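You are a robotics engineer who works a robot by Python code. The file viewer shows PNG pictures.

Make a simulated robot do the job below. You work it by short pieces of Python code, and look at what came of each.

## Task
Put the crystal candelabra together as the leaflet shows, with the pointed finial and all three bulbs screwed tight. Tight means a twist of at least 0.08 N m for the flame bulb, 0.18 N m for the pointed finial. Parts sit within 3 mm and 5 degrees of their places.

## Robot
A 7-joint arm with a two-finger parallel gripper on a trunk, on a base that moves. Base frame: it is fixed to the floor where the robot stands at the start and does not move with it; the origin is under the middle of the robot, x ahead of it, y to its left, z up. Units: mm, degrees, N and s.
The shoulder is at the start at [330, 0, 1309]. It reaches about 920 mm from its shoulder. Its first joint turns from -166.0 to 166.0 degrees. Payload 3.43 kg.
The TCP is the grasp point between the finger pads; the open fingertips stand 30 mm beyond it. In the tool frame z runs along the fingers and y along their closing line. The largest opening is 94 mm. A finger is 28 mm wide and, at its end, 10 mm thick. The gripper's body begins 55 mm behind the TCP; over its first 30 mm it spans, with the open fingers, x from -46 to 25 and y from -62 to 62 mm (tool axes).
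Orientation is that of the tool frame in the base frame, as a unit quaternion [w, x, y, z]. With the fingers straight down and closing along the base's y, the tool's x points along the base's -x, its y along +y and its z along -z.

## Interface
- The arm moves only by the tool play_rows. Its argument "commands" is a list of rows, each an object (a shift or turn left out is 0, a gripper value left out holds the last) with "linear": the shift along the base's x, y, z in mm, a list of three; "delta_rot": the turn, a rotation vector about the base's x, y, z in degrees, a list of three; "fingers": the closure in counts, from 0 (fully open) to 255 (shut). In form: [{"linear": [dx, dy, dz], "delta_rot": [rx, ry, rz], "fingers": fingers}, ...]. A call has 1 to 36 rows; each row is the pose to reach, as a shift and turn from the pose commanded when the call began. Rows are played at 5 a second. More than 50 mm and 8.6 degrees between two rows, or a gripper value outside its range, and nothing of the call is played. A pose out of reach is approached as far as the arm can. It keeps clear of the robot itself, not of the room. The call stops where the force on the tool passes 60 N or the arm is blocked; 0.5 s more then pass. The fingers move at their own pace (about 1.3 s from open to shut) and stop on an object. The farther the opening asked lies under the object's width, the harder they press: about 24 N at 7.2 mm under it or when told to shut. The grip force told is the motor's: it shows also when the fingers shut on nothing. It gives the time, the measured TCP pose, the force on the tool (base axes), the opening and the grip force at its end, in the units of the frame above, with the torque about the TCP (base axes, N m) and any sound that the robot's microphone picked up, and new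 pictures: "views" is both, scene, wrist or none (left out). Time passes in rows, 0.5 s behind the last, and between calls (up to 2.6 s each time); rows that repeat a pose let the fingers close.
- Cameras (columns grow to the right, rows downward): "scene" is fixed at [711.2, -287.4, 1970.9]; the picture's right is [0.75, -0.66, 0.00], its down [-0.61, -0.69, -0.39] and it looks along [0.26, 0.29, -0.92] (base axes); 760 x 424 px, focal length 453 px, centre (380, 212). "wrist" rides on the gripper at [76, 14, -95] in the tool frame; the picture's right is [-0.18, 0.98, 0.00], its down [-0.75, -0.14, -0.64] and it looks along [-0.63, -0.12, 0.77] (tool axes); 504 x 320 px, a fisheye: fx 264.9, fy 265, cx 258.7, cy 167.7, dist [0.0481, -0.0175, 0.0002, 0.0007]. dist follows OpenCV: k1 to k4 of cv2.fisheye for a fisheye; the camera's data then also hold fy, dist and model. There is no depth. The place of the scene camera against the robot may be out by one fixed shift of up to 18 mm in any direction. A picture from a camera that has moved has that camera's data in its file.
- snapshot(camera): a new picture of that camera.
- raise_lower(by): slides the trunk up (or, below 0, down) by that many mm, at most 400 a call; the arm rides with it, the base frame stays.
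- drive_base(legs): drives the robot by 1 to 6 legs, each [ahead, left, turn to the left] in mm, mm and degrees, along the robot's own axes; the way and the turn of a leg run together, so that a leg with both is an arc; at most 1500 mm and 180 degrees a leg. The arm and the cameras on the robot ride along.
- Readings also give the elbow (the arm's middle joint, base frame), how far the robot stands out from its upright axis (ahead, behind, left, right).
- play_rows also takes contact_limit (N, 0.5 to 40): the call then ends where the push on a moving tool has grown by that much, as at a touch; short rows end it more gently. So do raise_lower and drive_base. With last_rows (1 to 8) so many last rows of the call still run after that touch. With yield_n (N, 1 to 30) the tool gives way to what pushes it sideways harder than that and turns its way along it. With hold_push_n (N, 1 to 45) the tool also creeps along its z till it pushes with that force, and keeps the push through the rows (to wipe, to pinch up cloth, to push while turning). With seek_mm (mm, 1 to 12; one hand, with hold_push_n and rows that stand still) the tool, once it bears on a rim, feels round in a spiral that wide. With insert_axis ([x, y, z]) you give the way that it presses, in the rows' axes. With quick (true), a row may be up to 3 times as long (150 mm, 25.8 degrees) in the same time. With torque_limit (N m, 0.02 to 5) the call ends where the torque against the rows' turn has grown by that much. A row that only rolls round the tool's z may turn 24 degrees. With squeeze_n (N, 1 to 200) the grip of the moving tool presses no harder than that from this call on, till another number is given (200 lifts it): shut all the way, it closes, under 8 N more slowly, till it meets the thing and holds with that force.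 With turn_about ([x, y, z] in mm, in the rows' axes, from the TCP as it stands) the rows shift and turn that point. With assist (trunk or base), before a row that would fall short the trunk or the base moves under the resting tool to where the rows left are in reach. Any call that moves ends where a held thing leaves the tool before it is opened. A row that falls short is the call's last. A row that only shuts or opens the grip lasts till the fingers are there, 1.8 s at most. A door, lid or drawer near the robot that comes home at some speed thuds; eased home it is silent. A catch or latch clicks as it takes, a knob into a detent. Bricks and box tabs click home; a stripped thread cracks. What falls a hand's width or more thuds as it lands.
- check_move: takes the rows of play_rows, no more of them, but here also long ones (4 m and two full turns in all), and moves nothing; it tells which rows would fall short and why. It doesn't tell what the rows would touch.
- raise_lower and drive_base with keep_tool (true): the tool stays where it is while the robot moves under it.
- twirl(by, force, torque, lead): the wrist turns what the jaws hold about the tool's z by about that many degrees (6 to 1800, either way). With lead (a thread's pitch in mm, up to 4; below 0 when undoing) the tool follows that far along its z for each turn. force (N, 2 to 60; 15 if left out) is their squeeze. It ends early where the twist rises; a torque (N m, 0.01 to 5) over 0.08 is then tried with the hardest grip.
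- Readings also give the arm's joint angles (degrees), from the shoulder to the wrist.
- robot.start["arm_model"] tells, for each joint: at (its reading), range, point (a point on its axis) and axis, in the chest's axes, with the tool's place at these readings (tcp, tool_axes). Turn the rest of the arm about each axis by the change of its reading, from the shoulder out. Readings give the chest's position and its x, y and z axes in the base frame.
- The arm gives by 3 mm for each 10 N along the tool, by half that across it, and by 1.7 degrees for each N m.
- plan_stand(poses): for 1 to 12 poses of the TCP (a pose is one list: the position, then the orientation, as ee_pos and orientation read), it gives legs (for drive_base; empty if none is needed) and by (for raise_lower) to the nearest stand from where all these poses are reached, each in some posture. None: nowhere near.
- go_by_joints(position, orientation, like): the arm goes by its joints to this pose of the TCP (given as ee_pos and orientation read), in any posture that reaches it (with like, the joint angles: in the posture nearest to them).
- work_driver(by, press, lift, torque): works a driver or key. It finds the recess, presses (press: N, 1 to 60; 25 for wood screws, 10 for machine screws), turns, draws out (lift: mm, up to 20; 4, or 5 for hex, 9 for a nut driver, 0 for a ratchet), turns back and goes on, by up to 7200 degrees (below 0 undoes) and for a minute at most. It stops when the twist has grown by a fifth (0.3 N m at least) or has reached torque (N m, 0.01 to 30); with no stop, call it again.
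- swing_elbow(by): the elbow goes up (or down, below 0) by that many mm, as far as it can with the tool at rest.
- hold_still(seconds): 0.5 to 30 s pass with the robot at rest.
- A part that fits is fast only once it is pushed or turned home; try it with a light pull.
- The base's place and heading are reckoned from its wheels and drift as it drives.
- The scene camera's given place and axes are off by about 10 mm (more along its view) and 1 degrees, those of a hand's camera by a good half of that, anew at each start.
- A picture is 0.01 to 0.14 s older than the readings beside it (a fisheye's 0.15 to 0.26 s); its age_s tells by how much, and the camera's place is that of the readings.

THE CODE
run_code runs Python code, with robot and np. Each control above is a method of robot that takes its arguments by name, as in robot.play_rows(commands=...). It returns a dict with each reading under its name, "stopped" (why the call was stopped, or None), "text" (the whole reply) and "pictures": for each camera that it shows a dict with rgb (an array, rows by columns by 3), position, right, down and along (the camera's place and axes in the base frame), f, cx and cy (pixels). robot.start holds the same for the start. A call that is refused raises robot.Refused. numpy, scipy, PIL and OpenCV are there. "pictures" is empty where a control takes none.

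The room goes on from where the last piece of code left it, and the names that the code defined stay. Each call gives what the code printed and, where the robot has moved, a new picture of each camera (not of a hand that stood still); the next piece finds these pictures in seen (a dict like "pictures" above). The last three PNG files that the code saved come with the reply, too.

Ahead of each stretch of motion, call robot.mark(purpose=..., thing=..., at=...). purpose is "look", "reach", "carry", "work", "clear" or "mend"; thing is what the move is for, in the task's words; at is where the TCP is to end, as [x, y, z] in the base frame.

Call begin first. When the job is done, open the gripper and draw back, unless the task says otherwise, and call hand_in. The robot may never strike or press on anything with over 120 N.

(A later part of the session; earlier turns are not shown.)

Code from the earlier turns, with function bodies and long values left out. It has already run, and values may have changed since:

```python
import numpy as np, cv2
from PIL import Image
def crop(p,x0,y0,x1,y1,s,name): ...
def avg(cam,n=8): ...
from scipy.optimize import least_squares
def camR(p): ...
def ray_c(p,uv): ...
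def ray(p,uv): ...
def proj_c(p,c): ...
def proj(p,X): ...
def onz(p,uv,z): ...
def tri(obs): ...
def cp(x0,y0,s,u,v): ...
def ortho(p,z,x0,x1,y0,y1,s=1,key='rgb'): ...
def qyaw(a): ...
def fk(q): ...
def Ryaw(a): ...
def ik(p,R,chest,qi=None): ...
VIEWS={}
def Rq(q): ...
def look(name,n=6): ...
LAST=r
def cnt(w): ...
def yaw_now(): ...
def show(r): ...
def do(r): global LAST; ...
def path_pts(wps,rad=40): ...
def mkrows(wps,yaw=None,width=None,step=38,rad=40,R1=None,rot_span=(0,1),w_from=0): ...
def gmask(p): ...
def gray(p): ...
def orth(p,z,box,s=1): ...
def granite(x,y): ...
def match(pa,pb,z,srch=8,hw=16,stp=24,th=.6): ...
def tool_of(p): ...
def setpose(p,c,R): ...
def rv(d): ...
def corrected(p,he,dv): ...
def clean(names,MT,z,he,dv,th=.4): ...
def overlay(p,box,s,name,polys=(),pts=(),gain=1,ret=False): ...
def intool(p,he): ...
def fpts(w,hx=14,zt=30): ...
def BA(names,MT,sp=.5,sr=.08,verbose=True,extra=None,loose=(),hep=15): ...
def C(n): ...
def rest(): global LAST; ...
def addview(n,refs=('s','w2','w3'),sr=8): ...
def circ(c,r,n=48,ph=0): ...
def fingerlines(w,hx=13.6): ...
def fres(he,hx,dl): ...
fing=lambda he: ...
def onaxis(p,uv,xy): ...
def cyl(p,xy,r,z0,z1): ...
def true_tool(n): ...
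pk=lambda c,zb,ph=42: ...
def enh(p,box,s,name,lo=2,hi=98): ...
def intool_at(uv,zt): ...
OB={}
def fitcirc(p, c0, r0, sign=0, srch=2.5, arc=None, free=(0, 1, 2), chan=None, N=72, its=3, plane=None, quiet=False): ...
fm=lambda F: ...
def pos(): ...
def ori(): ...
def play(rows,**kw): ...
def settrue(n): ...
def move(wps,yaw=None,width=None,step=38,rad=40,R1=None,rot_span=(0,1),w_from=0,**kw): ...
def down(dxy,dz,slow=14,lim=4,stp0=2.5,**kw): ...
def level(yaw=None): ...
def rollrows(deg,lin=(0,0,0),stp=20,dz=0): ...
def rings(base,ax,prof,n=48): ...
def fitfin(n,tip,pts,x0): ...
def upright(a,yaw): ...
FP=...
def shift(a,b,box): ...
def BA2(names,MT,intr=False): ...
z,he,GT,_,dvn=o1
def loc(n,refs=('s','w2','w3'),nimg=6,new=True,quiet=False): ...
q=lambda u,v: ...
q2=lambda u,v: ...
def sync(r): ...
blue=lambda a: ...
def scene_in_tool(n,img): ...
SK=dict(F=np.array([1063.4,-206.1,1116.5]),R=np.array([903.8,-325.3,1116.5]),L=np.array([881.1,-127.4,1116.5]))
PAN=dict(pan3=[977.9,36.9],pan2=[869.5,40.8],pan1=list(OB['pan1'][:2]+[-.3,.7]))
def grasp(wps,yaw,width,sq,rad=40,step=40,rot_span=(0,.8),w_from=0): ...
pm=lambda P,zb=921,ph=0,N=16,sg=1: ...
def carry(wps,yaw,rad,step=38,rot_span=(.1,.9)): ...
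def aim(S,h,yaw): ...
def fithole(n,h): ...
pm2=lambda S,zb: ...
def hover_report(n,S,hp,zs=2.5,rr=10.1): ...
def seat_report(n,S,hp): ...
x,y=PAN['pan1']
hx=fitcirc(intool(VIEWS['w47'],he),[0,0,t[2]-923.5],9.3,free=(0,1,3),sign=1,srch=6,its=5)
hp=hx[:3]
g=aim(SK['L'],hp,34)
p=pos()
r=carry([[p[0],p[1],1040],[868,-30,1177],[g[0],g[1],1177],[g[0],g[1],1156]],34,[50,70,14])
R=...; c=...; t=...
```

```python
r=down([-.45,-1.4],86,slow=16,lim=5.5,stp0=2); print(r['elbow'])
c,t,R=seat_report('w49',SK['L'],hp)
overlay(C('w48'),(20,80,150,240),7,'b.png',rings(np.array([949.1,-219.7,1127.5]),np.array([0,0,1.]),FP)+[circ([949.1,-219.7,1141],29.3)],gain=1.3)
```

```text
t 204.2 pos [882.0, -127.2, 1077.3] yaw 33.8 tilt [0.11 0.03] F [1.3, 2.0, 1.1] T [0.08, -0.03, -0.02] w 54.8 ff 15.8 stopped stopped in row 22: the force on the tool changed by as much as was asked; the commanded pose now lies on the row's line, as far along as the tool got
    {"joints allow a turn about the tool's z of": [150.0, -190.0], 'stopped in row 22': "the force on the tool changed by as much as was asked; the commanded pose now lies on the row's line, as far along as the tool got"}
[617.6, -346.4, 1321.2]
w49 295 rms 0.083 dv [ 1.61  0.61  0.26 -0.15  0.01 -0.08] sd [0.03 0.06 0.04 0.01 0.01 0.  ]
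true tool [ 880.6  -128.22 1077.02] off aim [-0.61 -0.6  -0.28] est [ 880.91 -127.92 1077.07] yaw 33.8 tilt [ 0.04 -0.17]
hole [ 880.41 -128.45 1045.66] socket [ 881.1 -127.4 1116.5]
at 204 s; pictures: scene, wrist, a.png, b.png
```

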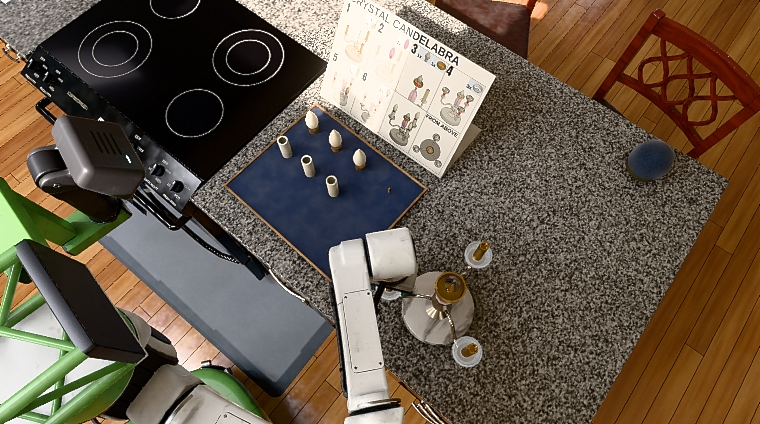

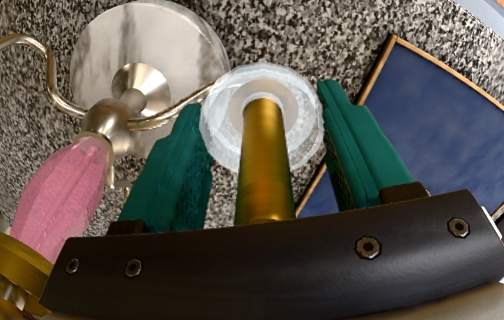

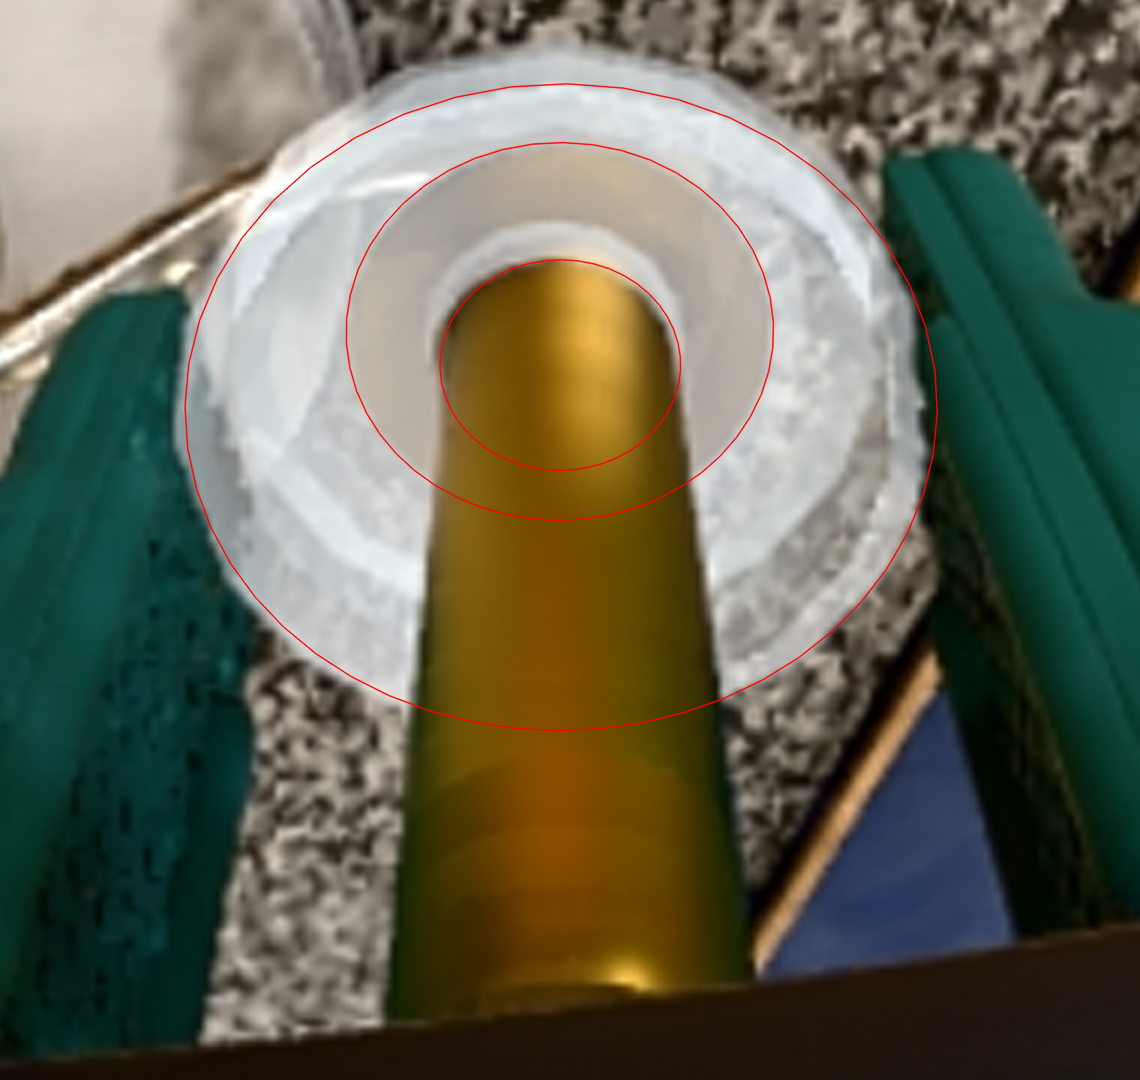

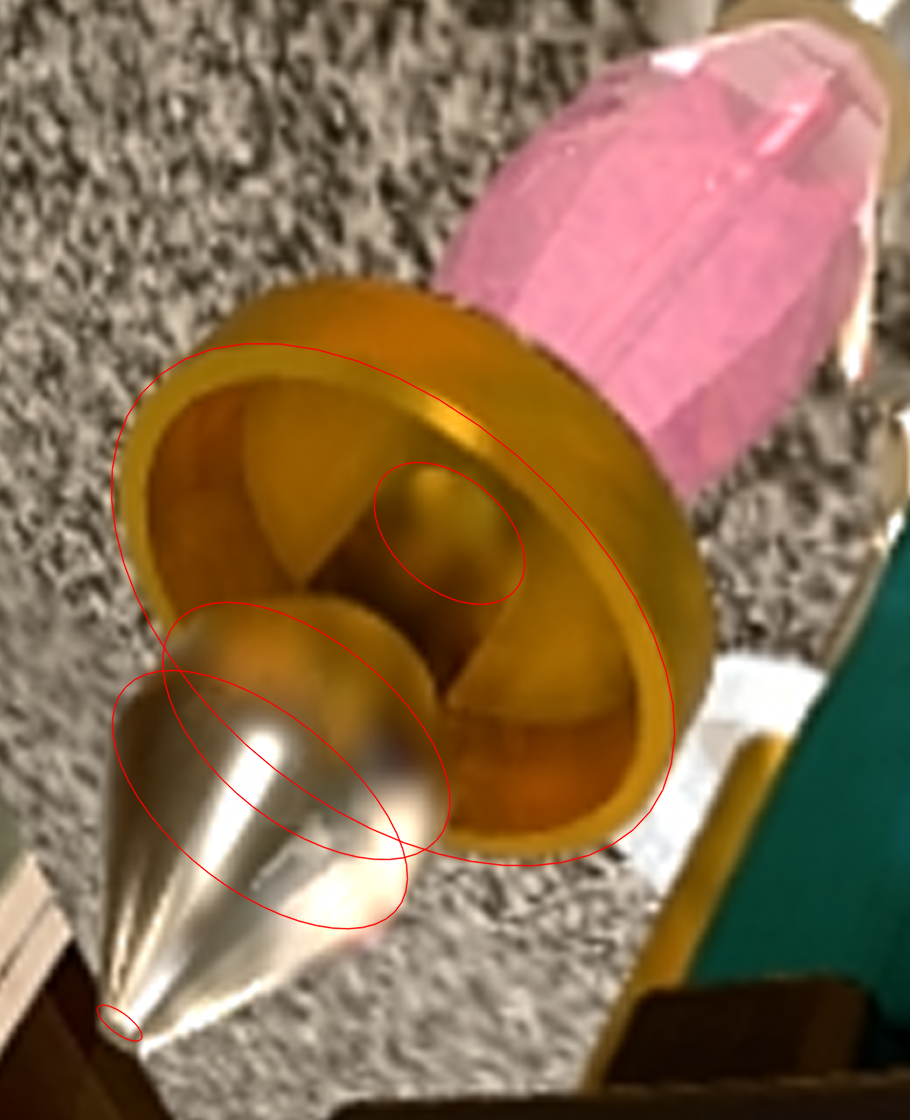

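```python
SL={}
for k,ns in dict(s3=['w4','w6','w3','w32'],s2=['w19','w3'],s1=['w19']).items():
    for n in ns:
        x=fitcirc(C(n),[OB[k][0],OB[k][1],987.5],10,free=(0,1,3),sign=1,srch=3,quiet=True,arc=[(-80,100)] if k=='s1' else None); print(k,n,x[:4]); SL.setdefault(k,[]).append(x[:2])
SL={k:np.mean(v,0) for k,v in SL.items()}; print(SL)
robot.mark(purpose='clear',thing='glass drip pan',at=[881,-128,1165])
play([{'fingers':cnt(70)}])
x,y=SL['s3']; p=pos()
robot.mark(purpose='reach',thing='candle sleeve',at=[float(x),float(y),975])
def reach(wps,yaw,width,rad,step=42,rot_span=(.25,.8),w_from=.25):
    rows=mkrows(wps,yaw,width,step,rad,None,rot_span,w_from); rows.append(rows[-1]); return play(rows)
r=reach([[p[0],p[1],1190],[950,110,1150],[x,y,1070],[x,y,975]],70,46,[32,80,35],step=38); print(r['elbow'])
def sleeve_in_tool(n,z0=-12.5):
    ct=intool(VIEWS[n],he)
    a=fitcirc(ct,[0,0,z0],10,free=(0,1,3),sign=1,srch=8,its=6)
    b=fitcirc(ct,a[:3],13.3,free=(0,1,3),sign=-1,srch=3,arc=[(90,270)])
    overlay(ct,(200,50,330,215),7,'a.png',[circ(a[:3],a[3]),circ(a[:3],b[3]),circ([a[0],a[1],z0+66.3],b[3])])
    return a
c=loc('w50',('s','w3','w29')); t,R=true_tool('w50'); a=sleeve_in_tool('w50',t[2]-987.5)
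```

```text
s3 w4 [965.73 166.16 987.5    9.86]
s3 w6 [965.69 166.22 987.5    9.84]
s3 w3 [965.87 166.06 987.5    9.75]
s3 w32 [965.53 166.62 987.5    9.62]
s2 w19 [956.58 250.34 987.5   10.08]
s2 w3 [956.98 250.43 987.5    9.66]
s1 w19 [947.49 335.1  987.5   10.07]
{'s3': array([965.71, 166.27]), 's2': array([956.78, 250.39]), 's1': array([947.49, 335.1 ])}
t 204.9 pos [880.2, -129.2, 1078.5] yaw 33.8 tilt [0.11 0.03] F [0.0, -0.2, -0.5] T [0.01, 0.01, 0.01] w 70.1 ff 0.0 stopped None
    {'mean force': [0.6, 0.81, 0.46], "joints allow a turn about the tool's z of": [150.0, -190.0]}
t 208.7 pos [965.3, 165.7, 974.3] yaw 70.1 tilt [-0.26  0.38] F [0.4, -0.2, 0.0] T [0.04, 0.0, 0.03] w 45.9 ff 0.1 stopped None
    {"joints allow a turn about the tool's z of": [170.0, -180.0]}
[826.8, -137.5, 1258.9]
no matches
w50 using the reading
true tool [966.45 164.17 973.35] off aim [ 0.74 -2.1  -1.65] est [965.86 165.85 974.67] yaw 70.0 tilt [-0.18  0.23]
circle [ -1.1    0.31 -14.15   9.88   0.     0.  ] med res 0.20
circle [ -1.99   0.21 -14.15  13.14   0.     0.  ] med res 0.11
at 209 s; pictures: scene, wrist, a.png
```

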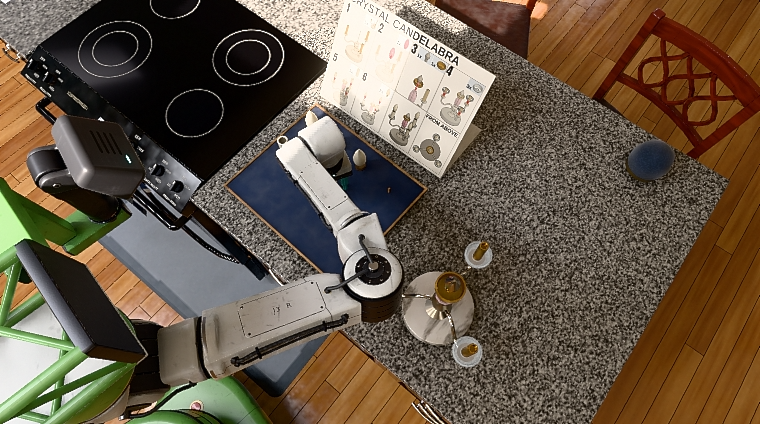

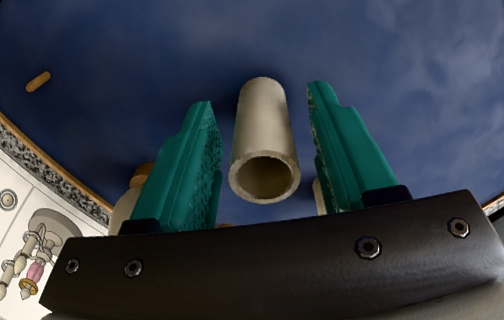

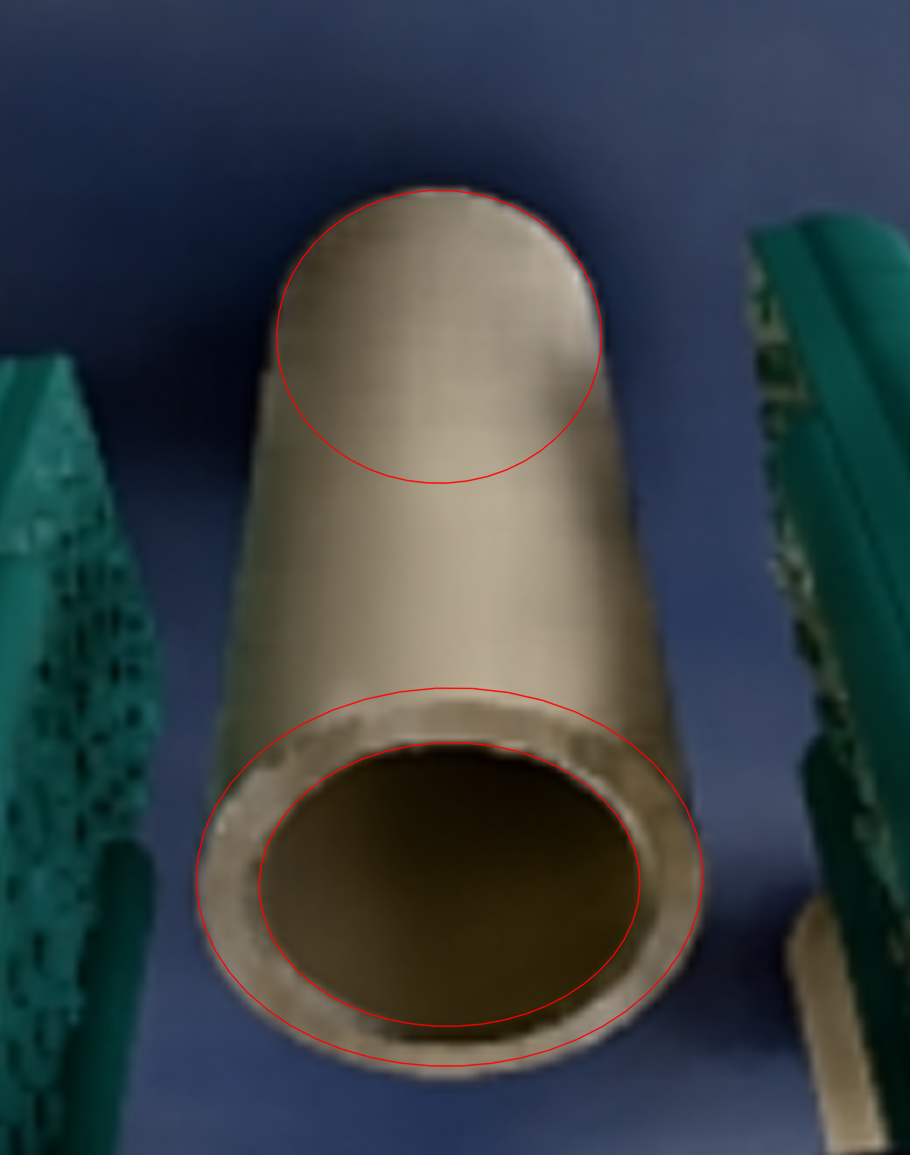

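```python
def grip_lift(dtool,sq,thing,at,h=36):
    d=ori()@np.array(dtool,float)
    r=play([{'linear':d},{'linear':d,'fingers':255}],squeeze_n=sq)
    if r['finger_force']<8: return r
    robot.mark(purpose='carry',thing=thing,at=[float(v) for v in at])
    return play([{'linear':[0,0,a]} for a in [1.5]+list(np.arange(4.5,h,5))+[h]],contact_limit=8)
r=grip_lift([-.8,.2,0],20,'candle sleeve',[*SK['F'][:2],1099])
c=loc('w51',('s','w3','w29'))
def fit_sleeve(n,x0=(0,0,-14,0,0),ro=13.15,ri=10.1,Ls=66.3,name='a.png'):
    ct=intool(VIEWS[n],he); im=ct['f32']; x=np.array(x0,float); cam=ct['position']
    def model(x,dr=0):
        T=x[:3]; Bc=np.array([x[3],x[4],x[2]+Ls]); P=[]
        arc=lambda c,r,a0,a1,k:[c+r*np.array([np.cos(a),np.sin(a),0]) for a in np.radians(np.linspace(a0,a1,k))]
        P+=arc(T,ro+dr,140,220,14)+arc(T,ri+dr,-50,50,14)+arc(Bc,ro+dr,-55,60,22)
        return proj(ct,np.array(P))
    srch=7
    for it in range(7):
        uv=model(x); nn=model(x,.2)-uv; nn/=np.linalg.norm(nn,axis=1)[:,None]; s=np.arange(-srch,srch+.01,.1)
        Q=(uv[:,None]+nn[:,None]*s[None,:,None]); sm=lambda Q:cv2.remap(im,Q[...,0].astype(np.float32),Q[...,1].astype(np.float32),cv2.INTER_CUBIC)
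        g=(sm(Q+.6*nn[:,None])-sm(Q-.6*nn[:,None]))[...,0]*np.r_[-np.ones(14),np.ones(14),-np.ones(22)][:,None]
        E=uv+nn*s[g.argmax(1)][:,None]
        r=least_squares(lambda y:np.r_[((model(y)-E)*nn).sum(1),(y[2]-x0[2])/4*.3],x,loss='cauchy',f_scale=.4); x=r.x; srch=max(1.5,srch*.7)
    print('sleeve top',x[:3],'bottom',x[3:],'res %.2f'%np.median(np.abs(r.fun)))
    Bc=np.array([x[3],x[4],x[2]+Ls]); overlay(ct,(200,50,330,215),7,name,[circ(x[:3],ro),circ(x[:3],ri),circ(Bc,ro)])
    return x[:3],Bc
st,sb=fit_sleeve('w51')
Image.fromarray(overlay(VIEWS['w50'],(0,200,70,310),10,None,ret=True)[::-1,::-1]).save('b.png')
```

```text
t 210.1 pos [965.3, 167.6, 974.6] yaw 70.0 tilt [0.09 0.07] F [0.1, 0.8, 0.2] T [-0.01, -0.03, 0.0] w 25.8 ff 19.1 stopped None
    {"joints allow a turn about the tool's z of": [170.0, -180.0]}
t 212.4 pos [965.6, 168.1, 1012.8] yaw 70.2 tilt [ 0.16 -0.03] F [-0.6, 0.0, -0.2] T [-0.02, 0.0, -0.02] w 25.8 ff 19.1 stopped None
    {"joints allow a turn about the tool's z of": [160.0, -180.0]}
no matches
w51 using the reading
true tool [ 966.71  166.45 1011.21] off aim [ 0.77 -0.22  0.54] est [ 966.09  166.62 1010.78] yaw 70.0 tilt [ 0.09 -0.05]
sleeve top [  0.     0.15 -15.91] bottom [-0.06  0.21] res 0.22
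at 212 s; pictures: scene, wrist, a.png, b.png
```

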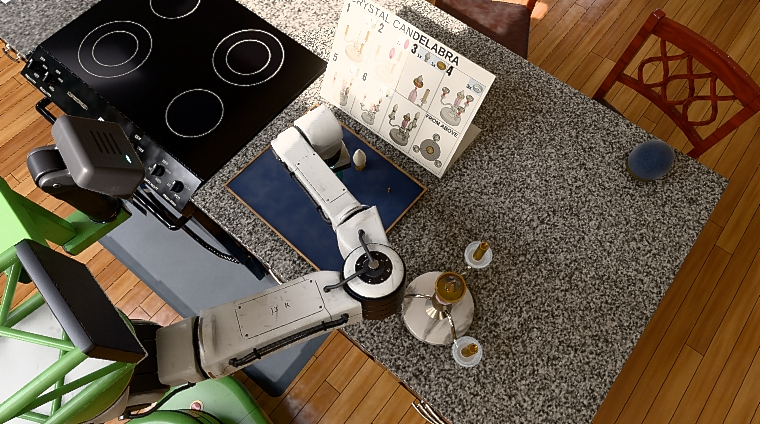

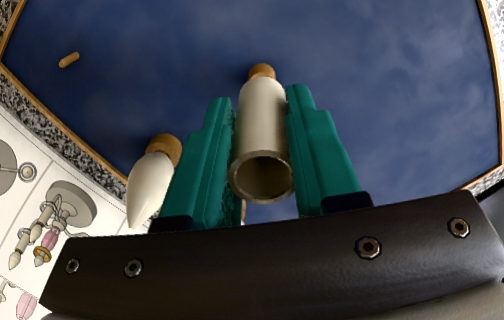

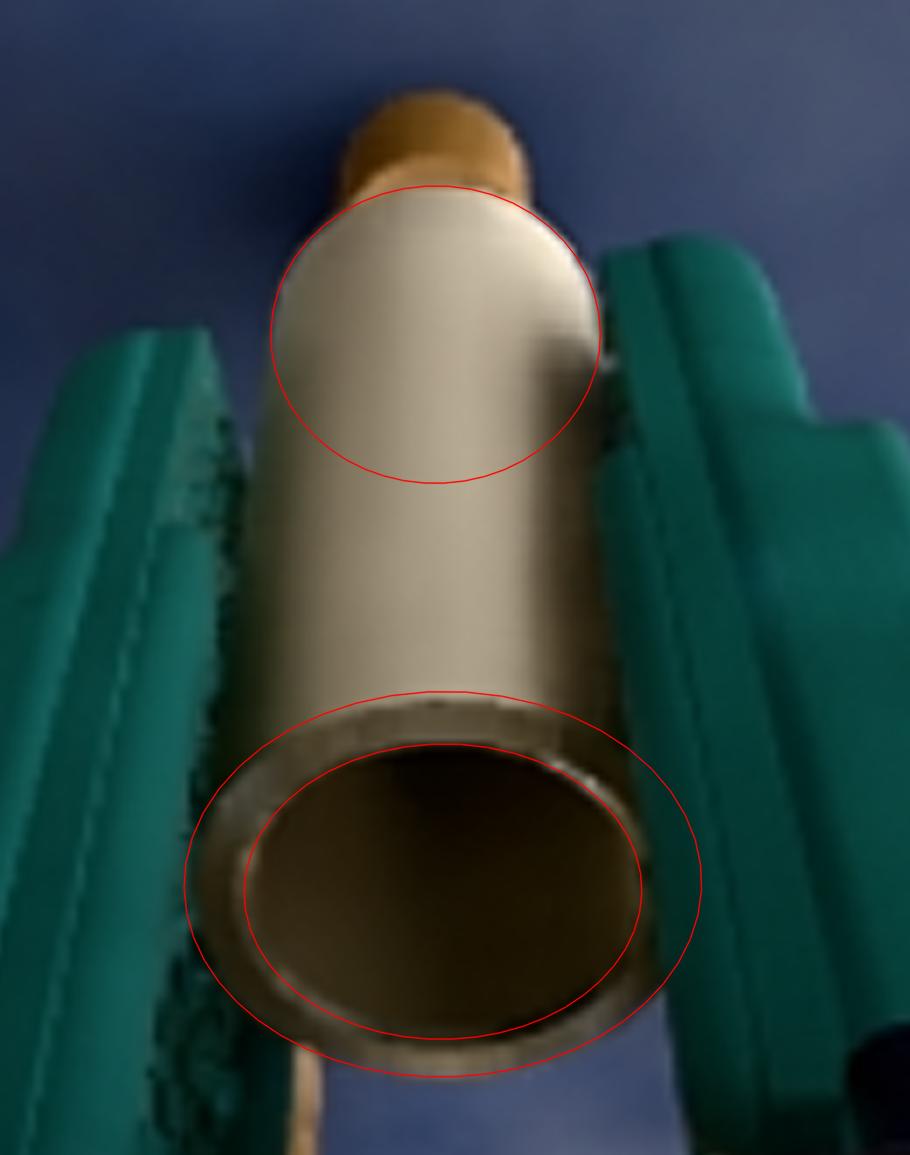

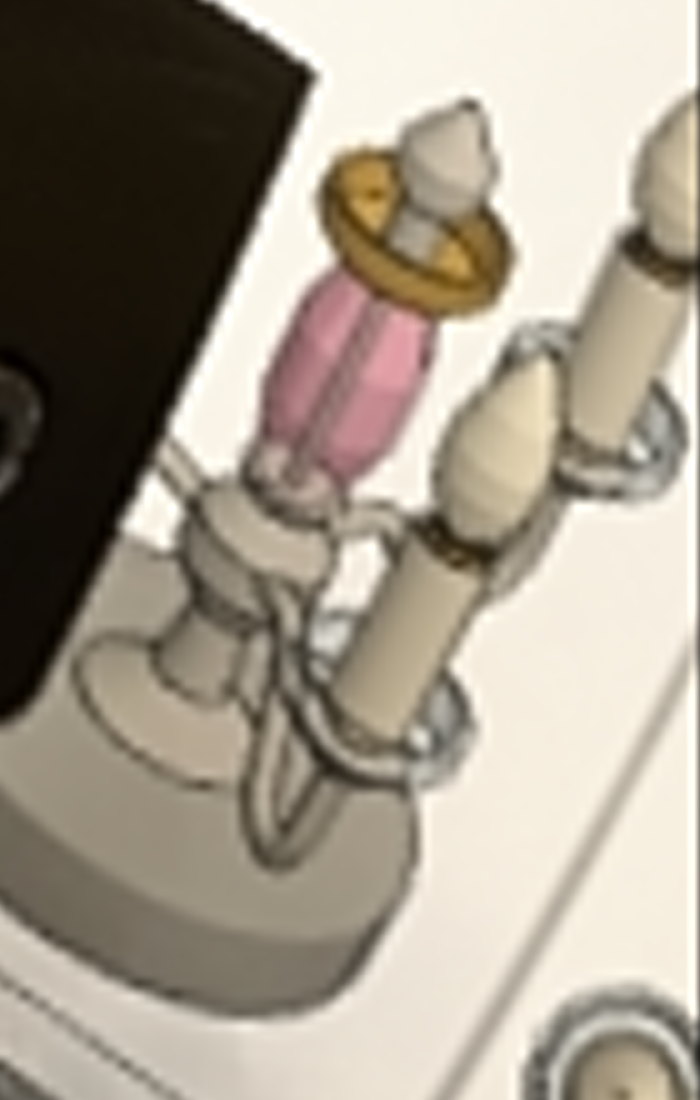

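```python
sb=np.array([-.2,.2,51.5])
g=aim(SK['F'],sb,70); p=pos()
r=carry([[p[0],p[1],1070],[1040,-110,1192],[g[0],g[1],1192],[g[0],g[1],1173]],70,[50,70,14])
def hover2(n,S,sb,rr=13.15):
    c=loc(n); t,R=true_tool(n); h=t+R@sb; print('foot',h,'socket',S,'shift',(S-h)[:2])
    overlay(c,(200,20,330,215),6,'a.png',[t+circ(sb,rr)@R.T]+cyl(c,S,9,1046,1116.5)+[circ([*S[:2],1058.5],29)])
    return c,t,R,(S-h)[:2]
if not r['stopped']: c,t,R,sh=hover2('w52',SK['F'],sb)
```

```text
t 216.0 pos [1064.3, -206.8, 1175.1] yaw 70.0 tilt [ 0.16 -0.03] F [0.7, 0.4, -0.7] T [0.02, 0.0, 0.02] w 25.8 ff 18.9 stopped None
    {"joints allow a turn about the tool's z of": [220.0, -130.0]}
w52 431 rms 0.100 dv [-0.59 -0.03  0.18 -0.23  0.1  -0.  ] sd [0.06 0.07 0.03 0.01 0.01 0.  ]
true tool [1063.9  -207.3  1173.56] off aim [ 0.38 -0.94  0.56] est [1063.71 -206.83 1173.28] yaw 70.0 tilt [-0.02 -0.21]
foot [1063.76 -207.23 1122.06] socket [1063.4 -206.1 1116.5] shift [-0.36  1.13]
at 216 s; pictures: scene, wrist, a.png
```

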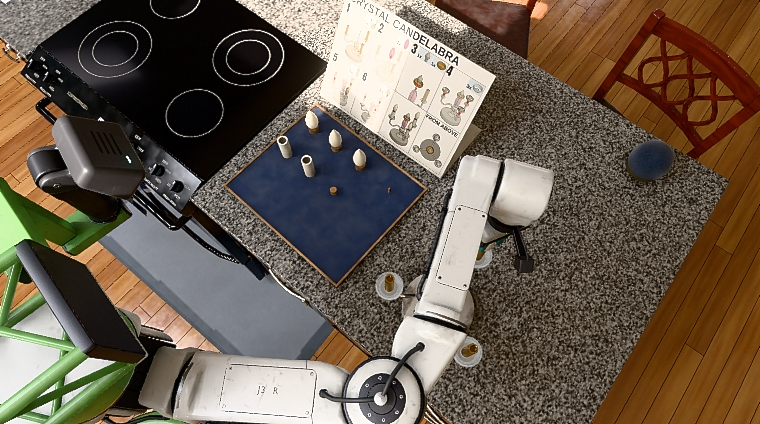

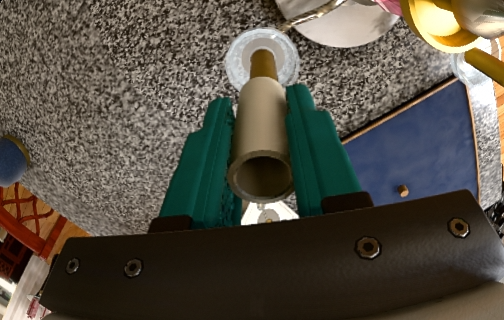

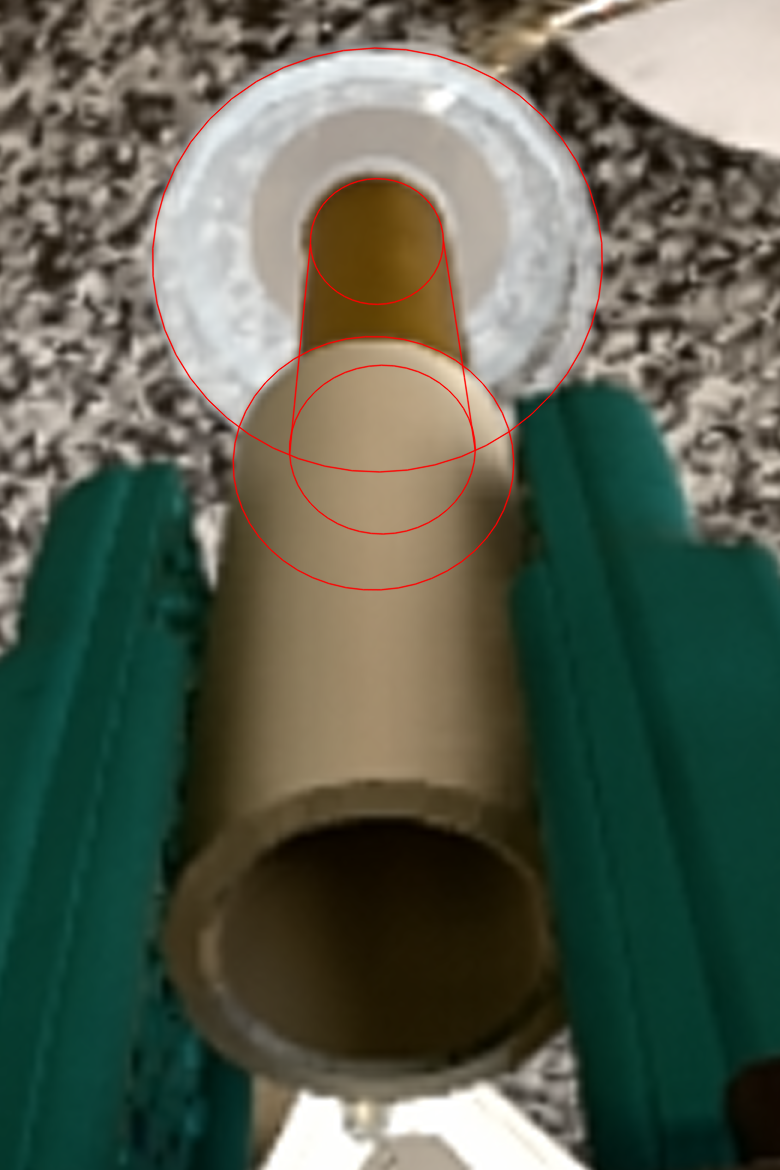

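```python
r=down(.65*sh+[-.3,0],79,slow=13,lim=5.5,stp0=2)
def seat2(n,S,sb):
    c=loc(n); t,R=true_tool(n); h=t+R@sb; print('foot',h,'socket',S,'shift',(S-h)[:2])
    overlay(c,(200,45,330,215),6,'a.png',[circ([*S[:2],1046.5],13.15),circ(S,9),circ([*S[:2],1058.5],29)])
    return h
h=seat2('w53',SK['F'],sb)
```

```text
t 218.3 pos [1063.1, -205.7, 1156.9] yaw 70.2 tilt [ 0.54 -0.18] F [1.9, -0.7, -0.3] T [-0.08, -0.04, -0.01] w 25.8 ff 19.1 stopped stopped in row 9: the force on the tool changed by as much as was asked; the commanded pose now lies on the row's line, as far along as the tool got
    {"joints allow a turn about the tool's z of": [220.0, -130.0], 'stopped in row 9': "the force on the tool changed by as much as was asked; the commanded pose now lies on the row's line, as far along as the tool got"}
w53 423 rms 0.101 dv [-1.37  0.47 -0.19 -0.3   0.12 -0.02] sd [0.05 0.06 0.03 0.01 0.01 0.  ]
true tool [1062.04 -205.75 1156.  ] off aim [-1.13  0.34 -0.9 ] est [1062.61 -205.92 1156.18] yaw 70.1 tilt [ 0.53 -0.45]
foot [1062.4 -205.9 1104.5] socket [1063.4 -206.1 1116.5] shift [ 1.  -0.2]
at 218 s; pictures: scene, wrist, a.png
```

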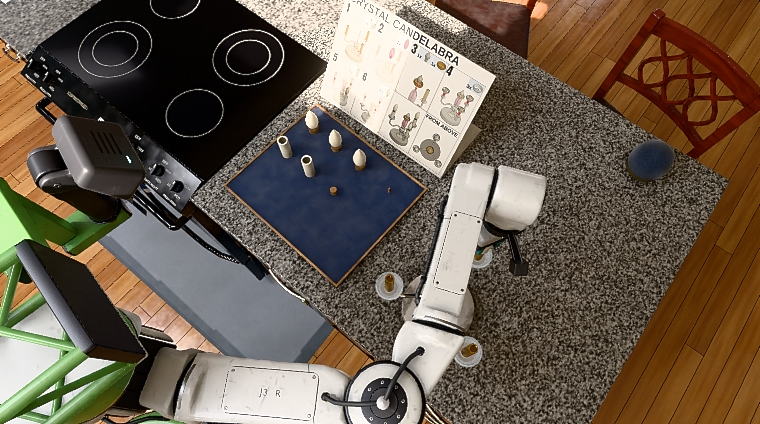

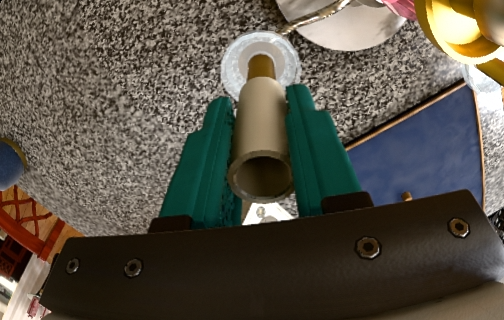

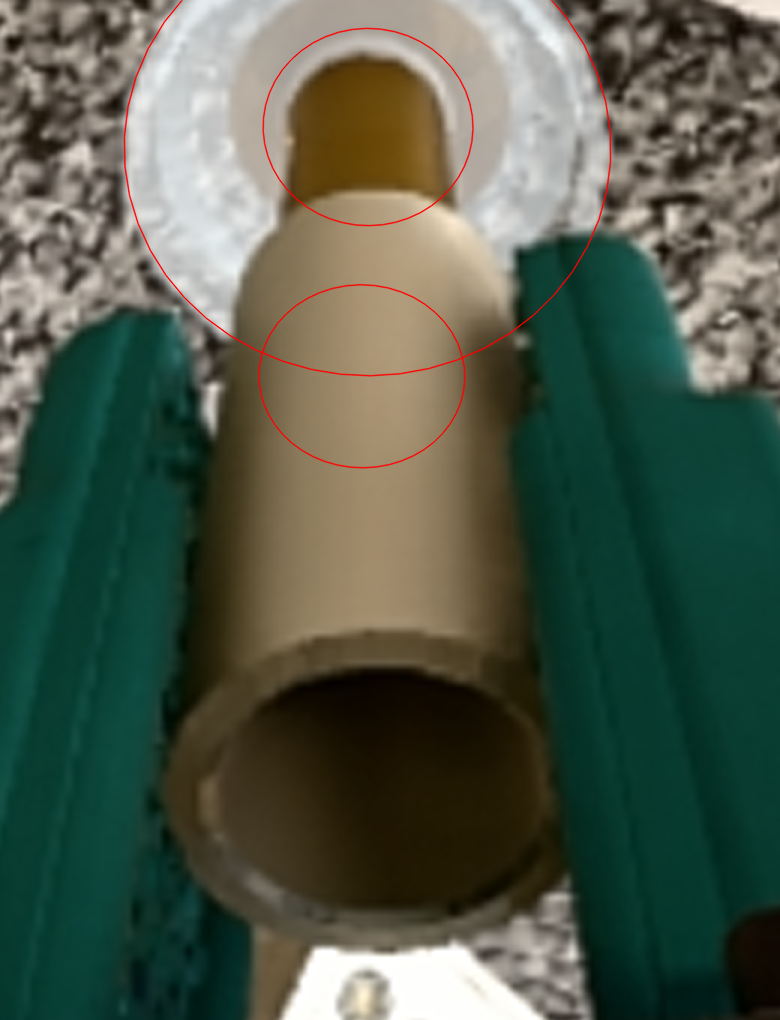

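```python
r=down([1.3,-.4],61,slow=4,lim=6,stp0=1.3)
h=seat2('w54',SK['F'],sb)
```

```text
t 221.5 pos [1063.5, -206.6, 1108.8] yaw 70.2 tilt [-0.13  0.19] F [-1.0, -1.2, -0.7] T [-0.02, -0.02, 0.01] w 25.8 ff 18.6 stopped stopped in row 14: the force on the tool changed by as much as was asked; the commanded pose now lies on the row's line, as far along as the tool got
    {"joints allow a turn about the tool's z of": [210.0, -130.0], 'stopped in row 14': "the force on the tool changed by as much as was asked; the commanded pose now lies on the row's line, as far along as the tool got"}
w54 416 rms 0.112 dv [ 0.68  0.51  1.24 -0.12  0.07 -0.06] sd [0.04 0.05 0.02 0.01 0.01 0.  ]
true tool [1063.24 -207.   1108.93] off aim [-0.66 -0.68  0.13] est [1063.58 -206.66 1108.91] yaw 70.1 tilt [-0.06 -0.04]
foot [1063.07 -206.78 1057.43] socket [1063.4 -206.1 1116.5] shift [0.33 0.68]
at 222 s; pictures: scene, wrist, a.png
```

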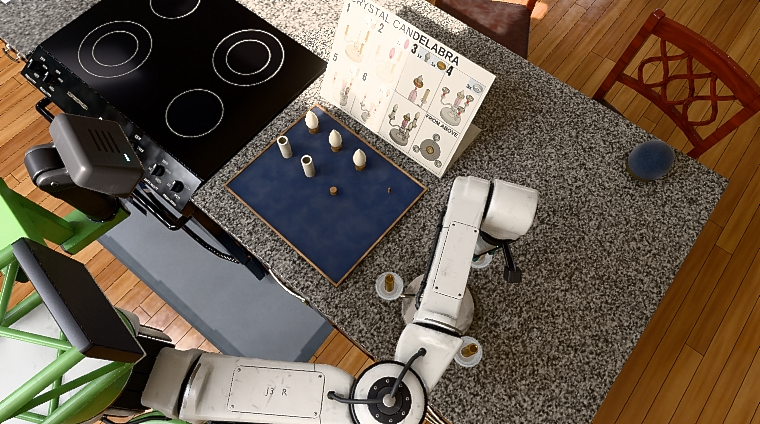

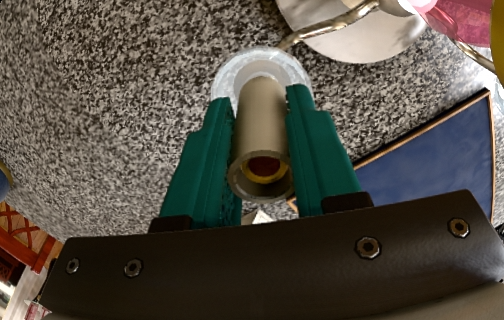

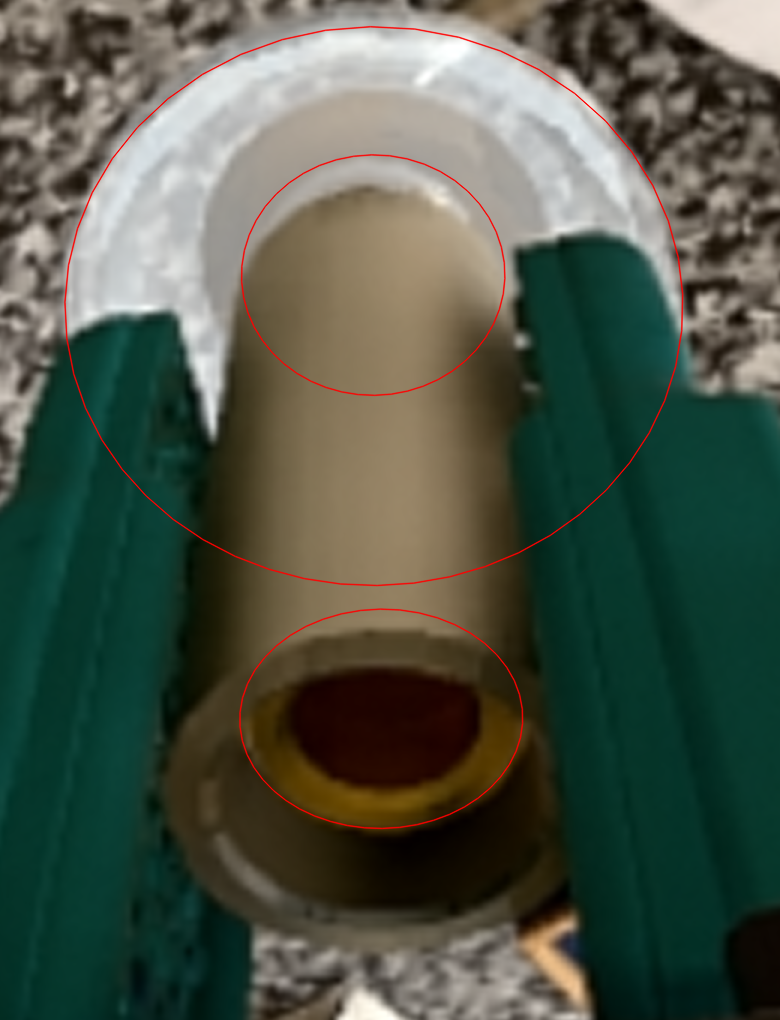

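```python
print(LAST['chest position'],LAST['robot x, y, heading'],LAST['trunk travel left (down, up)'],LAST['elbow'])
r=down([0,.2],14,slow=14,lim=6,stp0=2.5); print(r['chest position'],r['elbow'])
h=seat2('w55',SK['F'],sb)
```

```text
[485.4, 0.4, 1313.2] [157.4, 0.7, -0.1] [-504.0, 106.0] [728.2, -282.3, 1316.7]
t 223.1 pos [1063.5, -206.3, 1101.7] yaw 70.2 tilt [0.03 0.16] F [-1.1, 0.5, 0.7] T [-0.01, 0.03, 0.01] w 25.8 ff 18.6 stopped stopped in row 5: the force on the tool changed by as much as was asked; the commanded pose now lies on the row's line, as far along as the tool got
    {"joints allow a turn about the tool's z of": [210.0, -130.0], 'stopped in row 5': "the force on the tool changed by as much as was asked; the commanded pose now lies on the row's line, as far along as the tool got"}
[485.3, 0.5, 1313.2] [729.6, -281.5, 1314.2]
w55 419 rms 0.114 dv [-0.19  0.1   0.24 -0.11  0.06 -0.04] sd [0.03 0.05 0.02 0.01 0.01 0.  ]
true tool [1063.32 -207.11 1100.49] off aim [-0.26 -0.65 -1.21] est [1063.45 -206.78 1100.73] yaw 70.1 tilt [-0.04 -0.08]
foot [1063.16 -206.92 1048.99] socket [1063.4 -206.1 1116.5] shift [0.24 0.82]
at 223 s; pictures: scene, wrist, a.png
```

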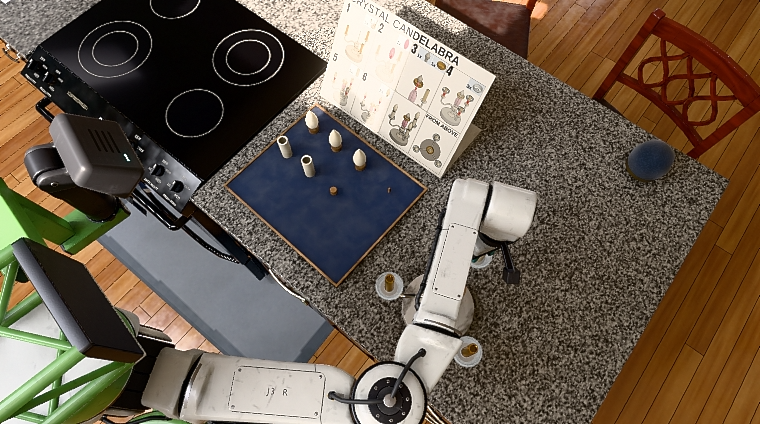

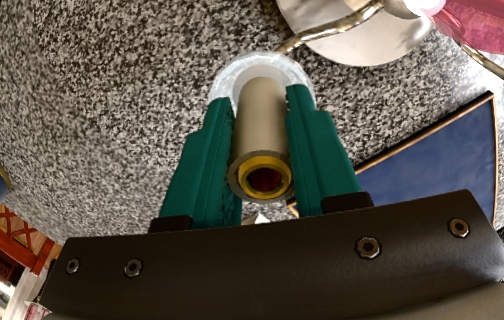

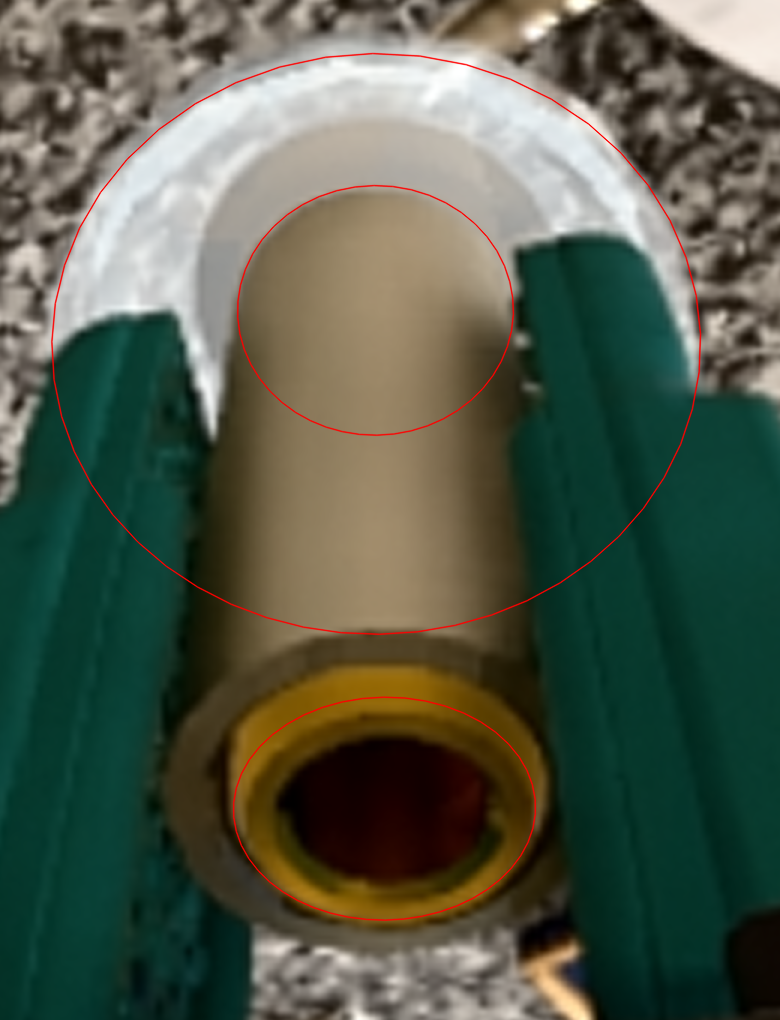

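```python
robot.mark(purpose='clear',thing='candle sleeve',at=[1063,-207,1165])
play([{'fingers':cnt(46)}]); look('w56'); loc('w56',new=False)
overlay(C('w56'),(200,45,330,215),6,'b.png',[circ([*SK['F'][:2],1046.5],13.15),circ(SK['F'],9)])
x,y=SL['s2']; p=pos()
robot.mark(purpose='reach',thing='candle sleeve',at=[float(x),float(y),975])
r=reach([[p[0],p[1],1188],[975,190,1150],[x,y,1070],[x,y,975.5]],-15,46,[32,90,35],step=42); print(r['elbow'])
c=loc('w57',('s','w3','w29')); t,R=true_tool('w57'); st,sb=fit_sleeve('w57',(0,0,t[2]-988.5,0,0))
```

```text
t 223.8 pos [1063.8, -206.5, 1101.2] yaw 70.2 tilt [0.03 0.16] F [0.3, 0.5, -0.7] T [0.01, -0.01, 0.01] w 45.4 ff 0.0 stopped None
    {'mean force': [-0.46, -0.05, 0.55], "joints allow a turn about the tool's z of": [210.0, -130.0]}
w56 359 rms 0.112 dv [-0.14  0.05  0.29 -0.11  0.07 -0.06] sd [0.04 0.05 0.02 0.01 0.01 0.  ]
true tool [1063.66 -207.36 1100.04] off aim [ 0.22 -0.57 -0.69] est [1063.55 -207.07 1100.39] yaw 70.1 tilt [-0.06 -0.08]
t 228.5 pos [955.5, 250.2, 977.8] yaw -15.3 tilt [0.05 0.34] F [0.4, 0.7, -0.1] T [0.0, 0.01, 0.01] w 45.4 ff 0.1 stopped None
    {"joints allow a turn about the tool's z of": [70.0, -270.0]}
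[851.2, -66.8, 1276.0]
w57 34 rms 0.039 dv [ 1.01 -0.43  2.15 -0.13  0.15  0.14] sd [0.35 0.62 0.55 0.07 0.08 0.06]
w57 using the reading
true tool [954.36 250.19 978.21] off aim [-2.42 -0.19  2.71] est [956.3  250.35 976.04] yaw -15.0 tilt [-0.13  0.07]
sleeve top [ 0.27  1.77 -8.95] bottom [-0.22  1.48] res 0.10
at 229 s; pictures: scene, wrist, b.png, a.png
```

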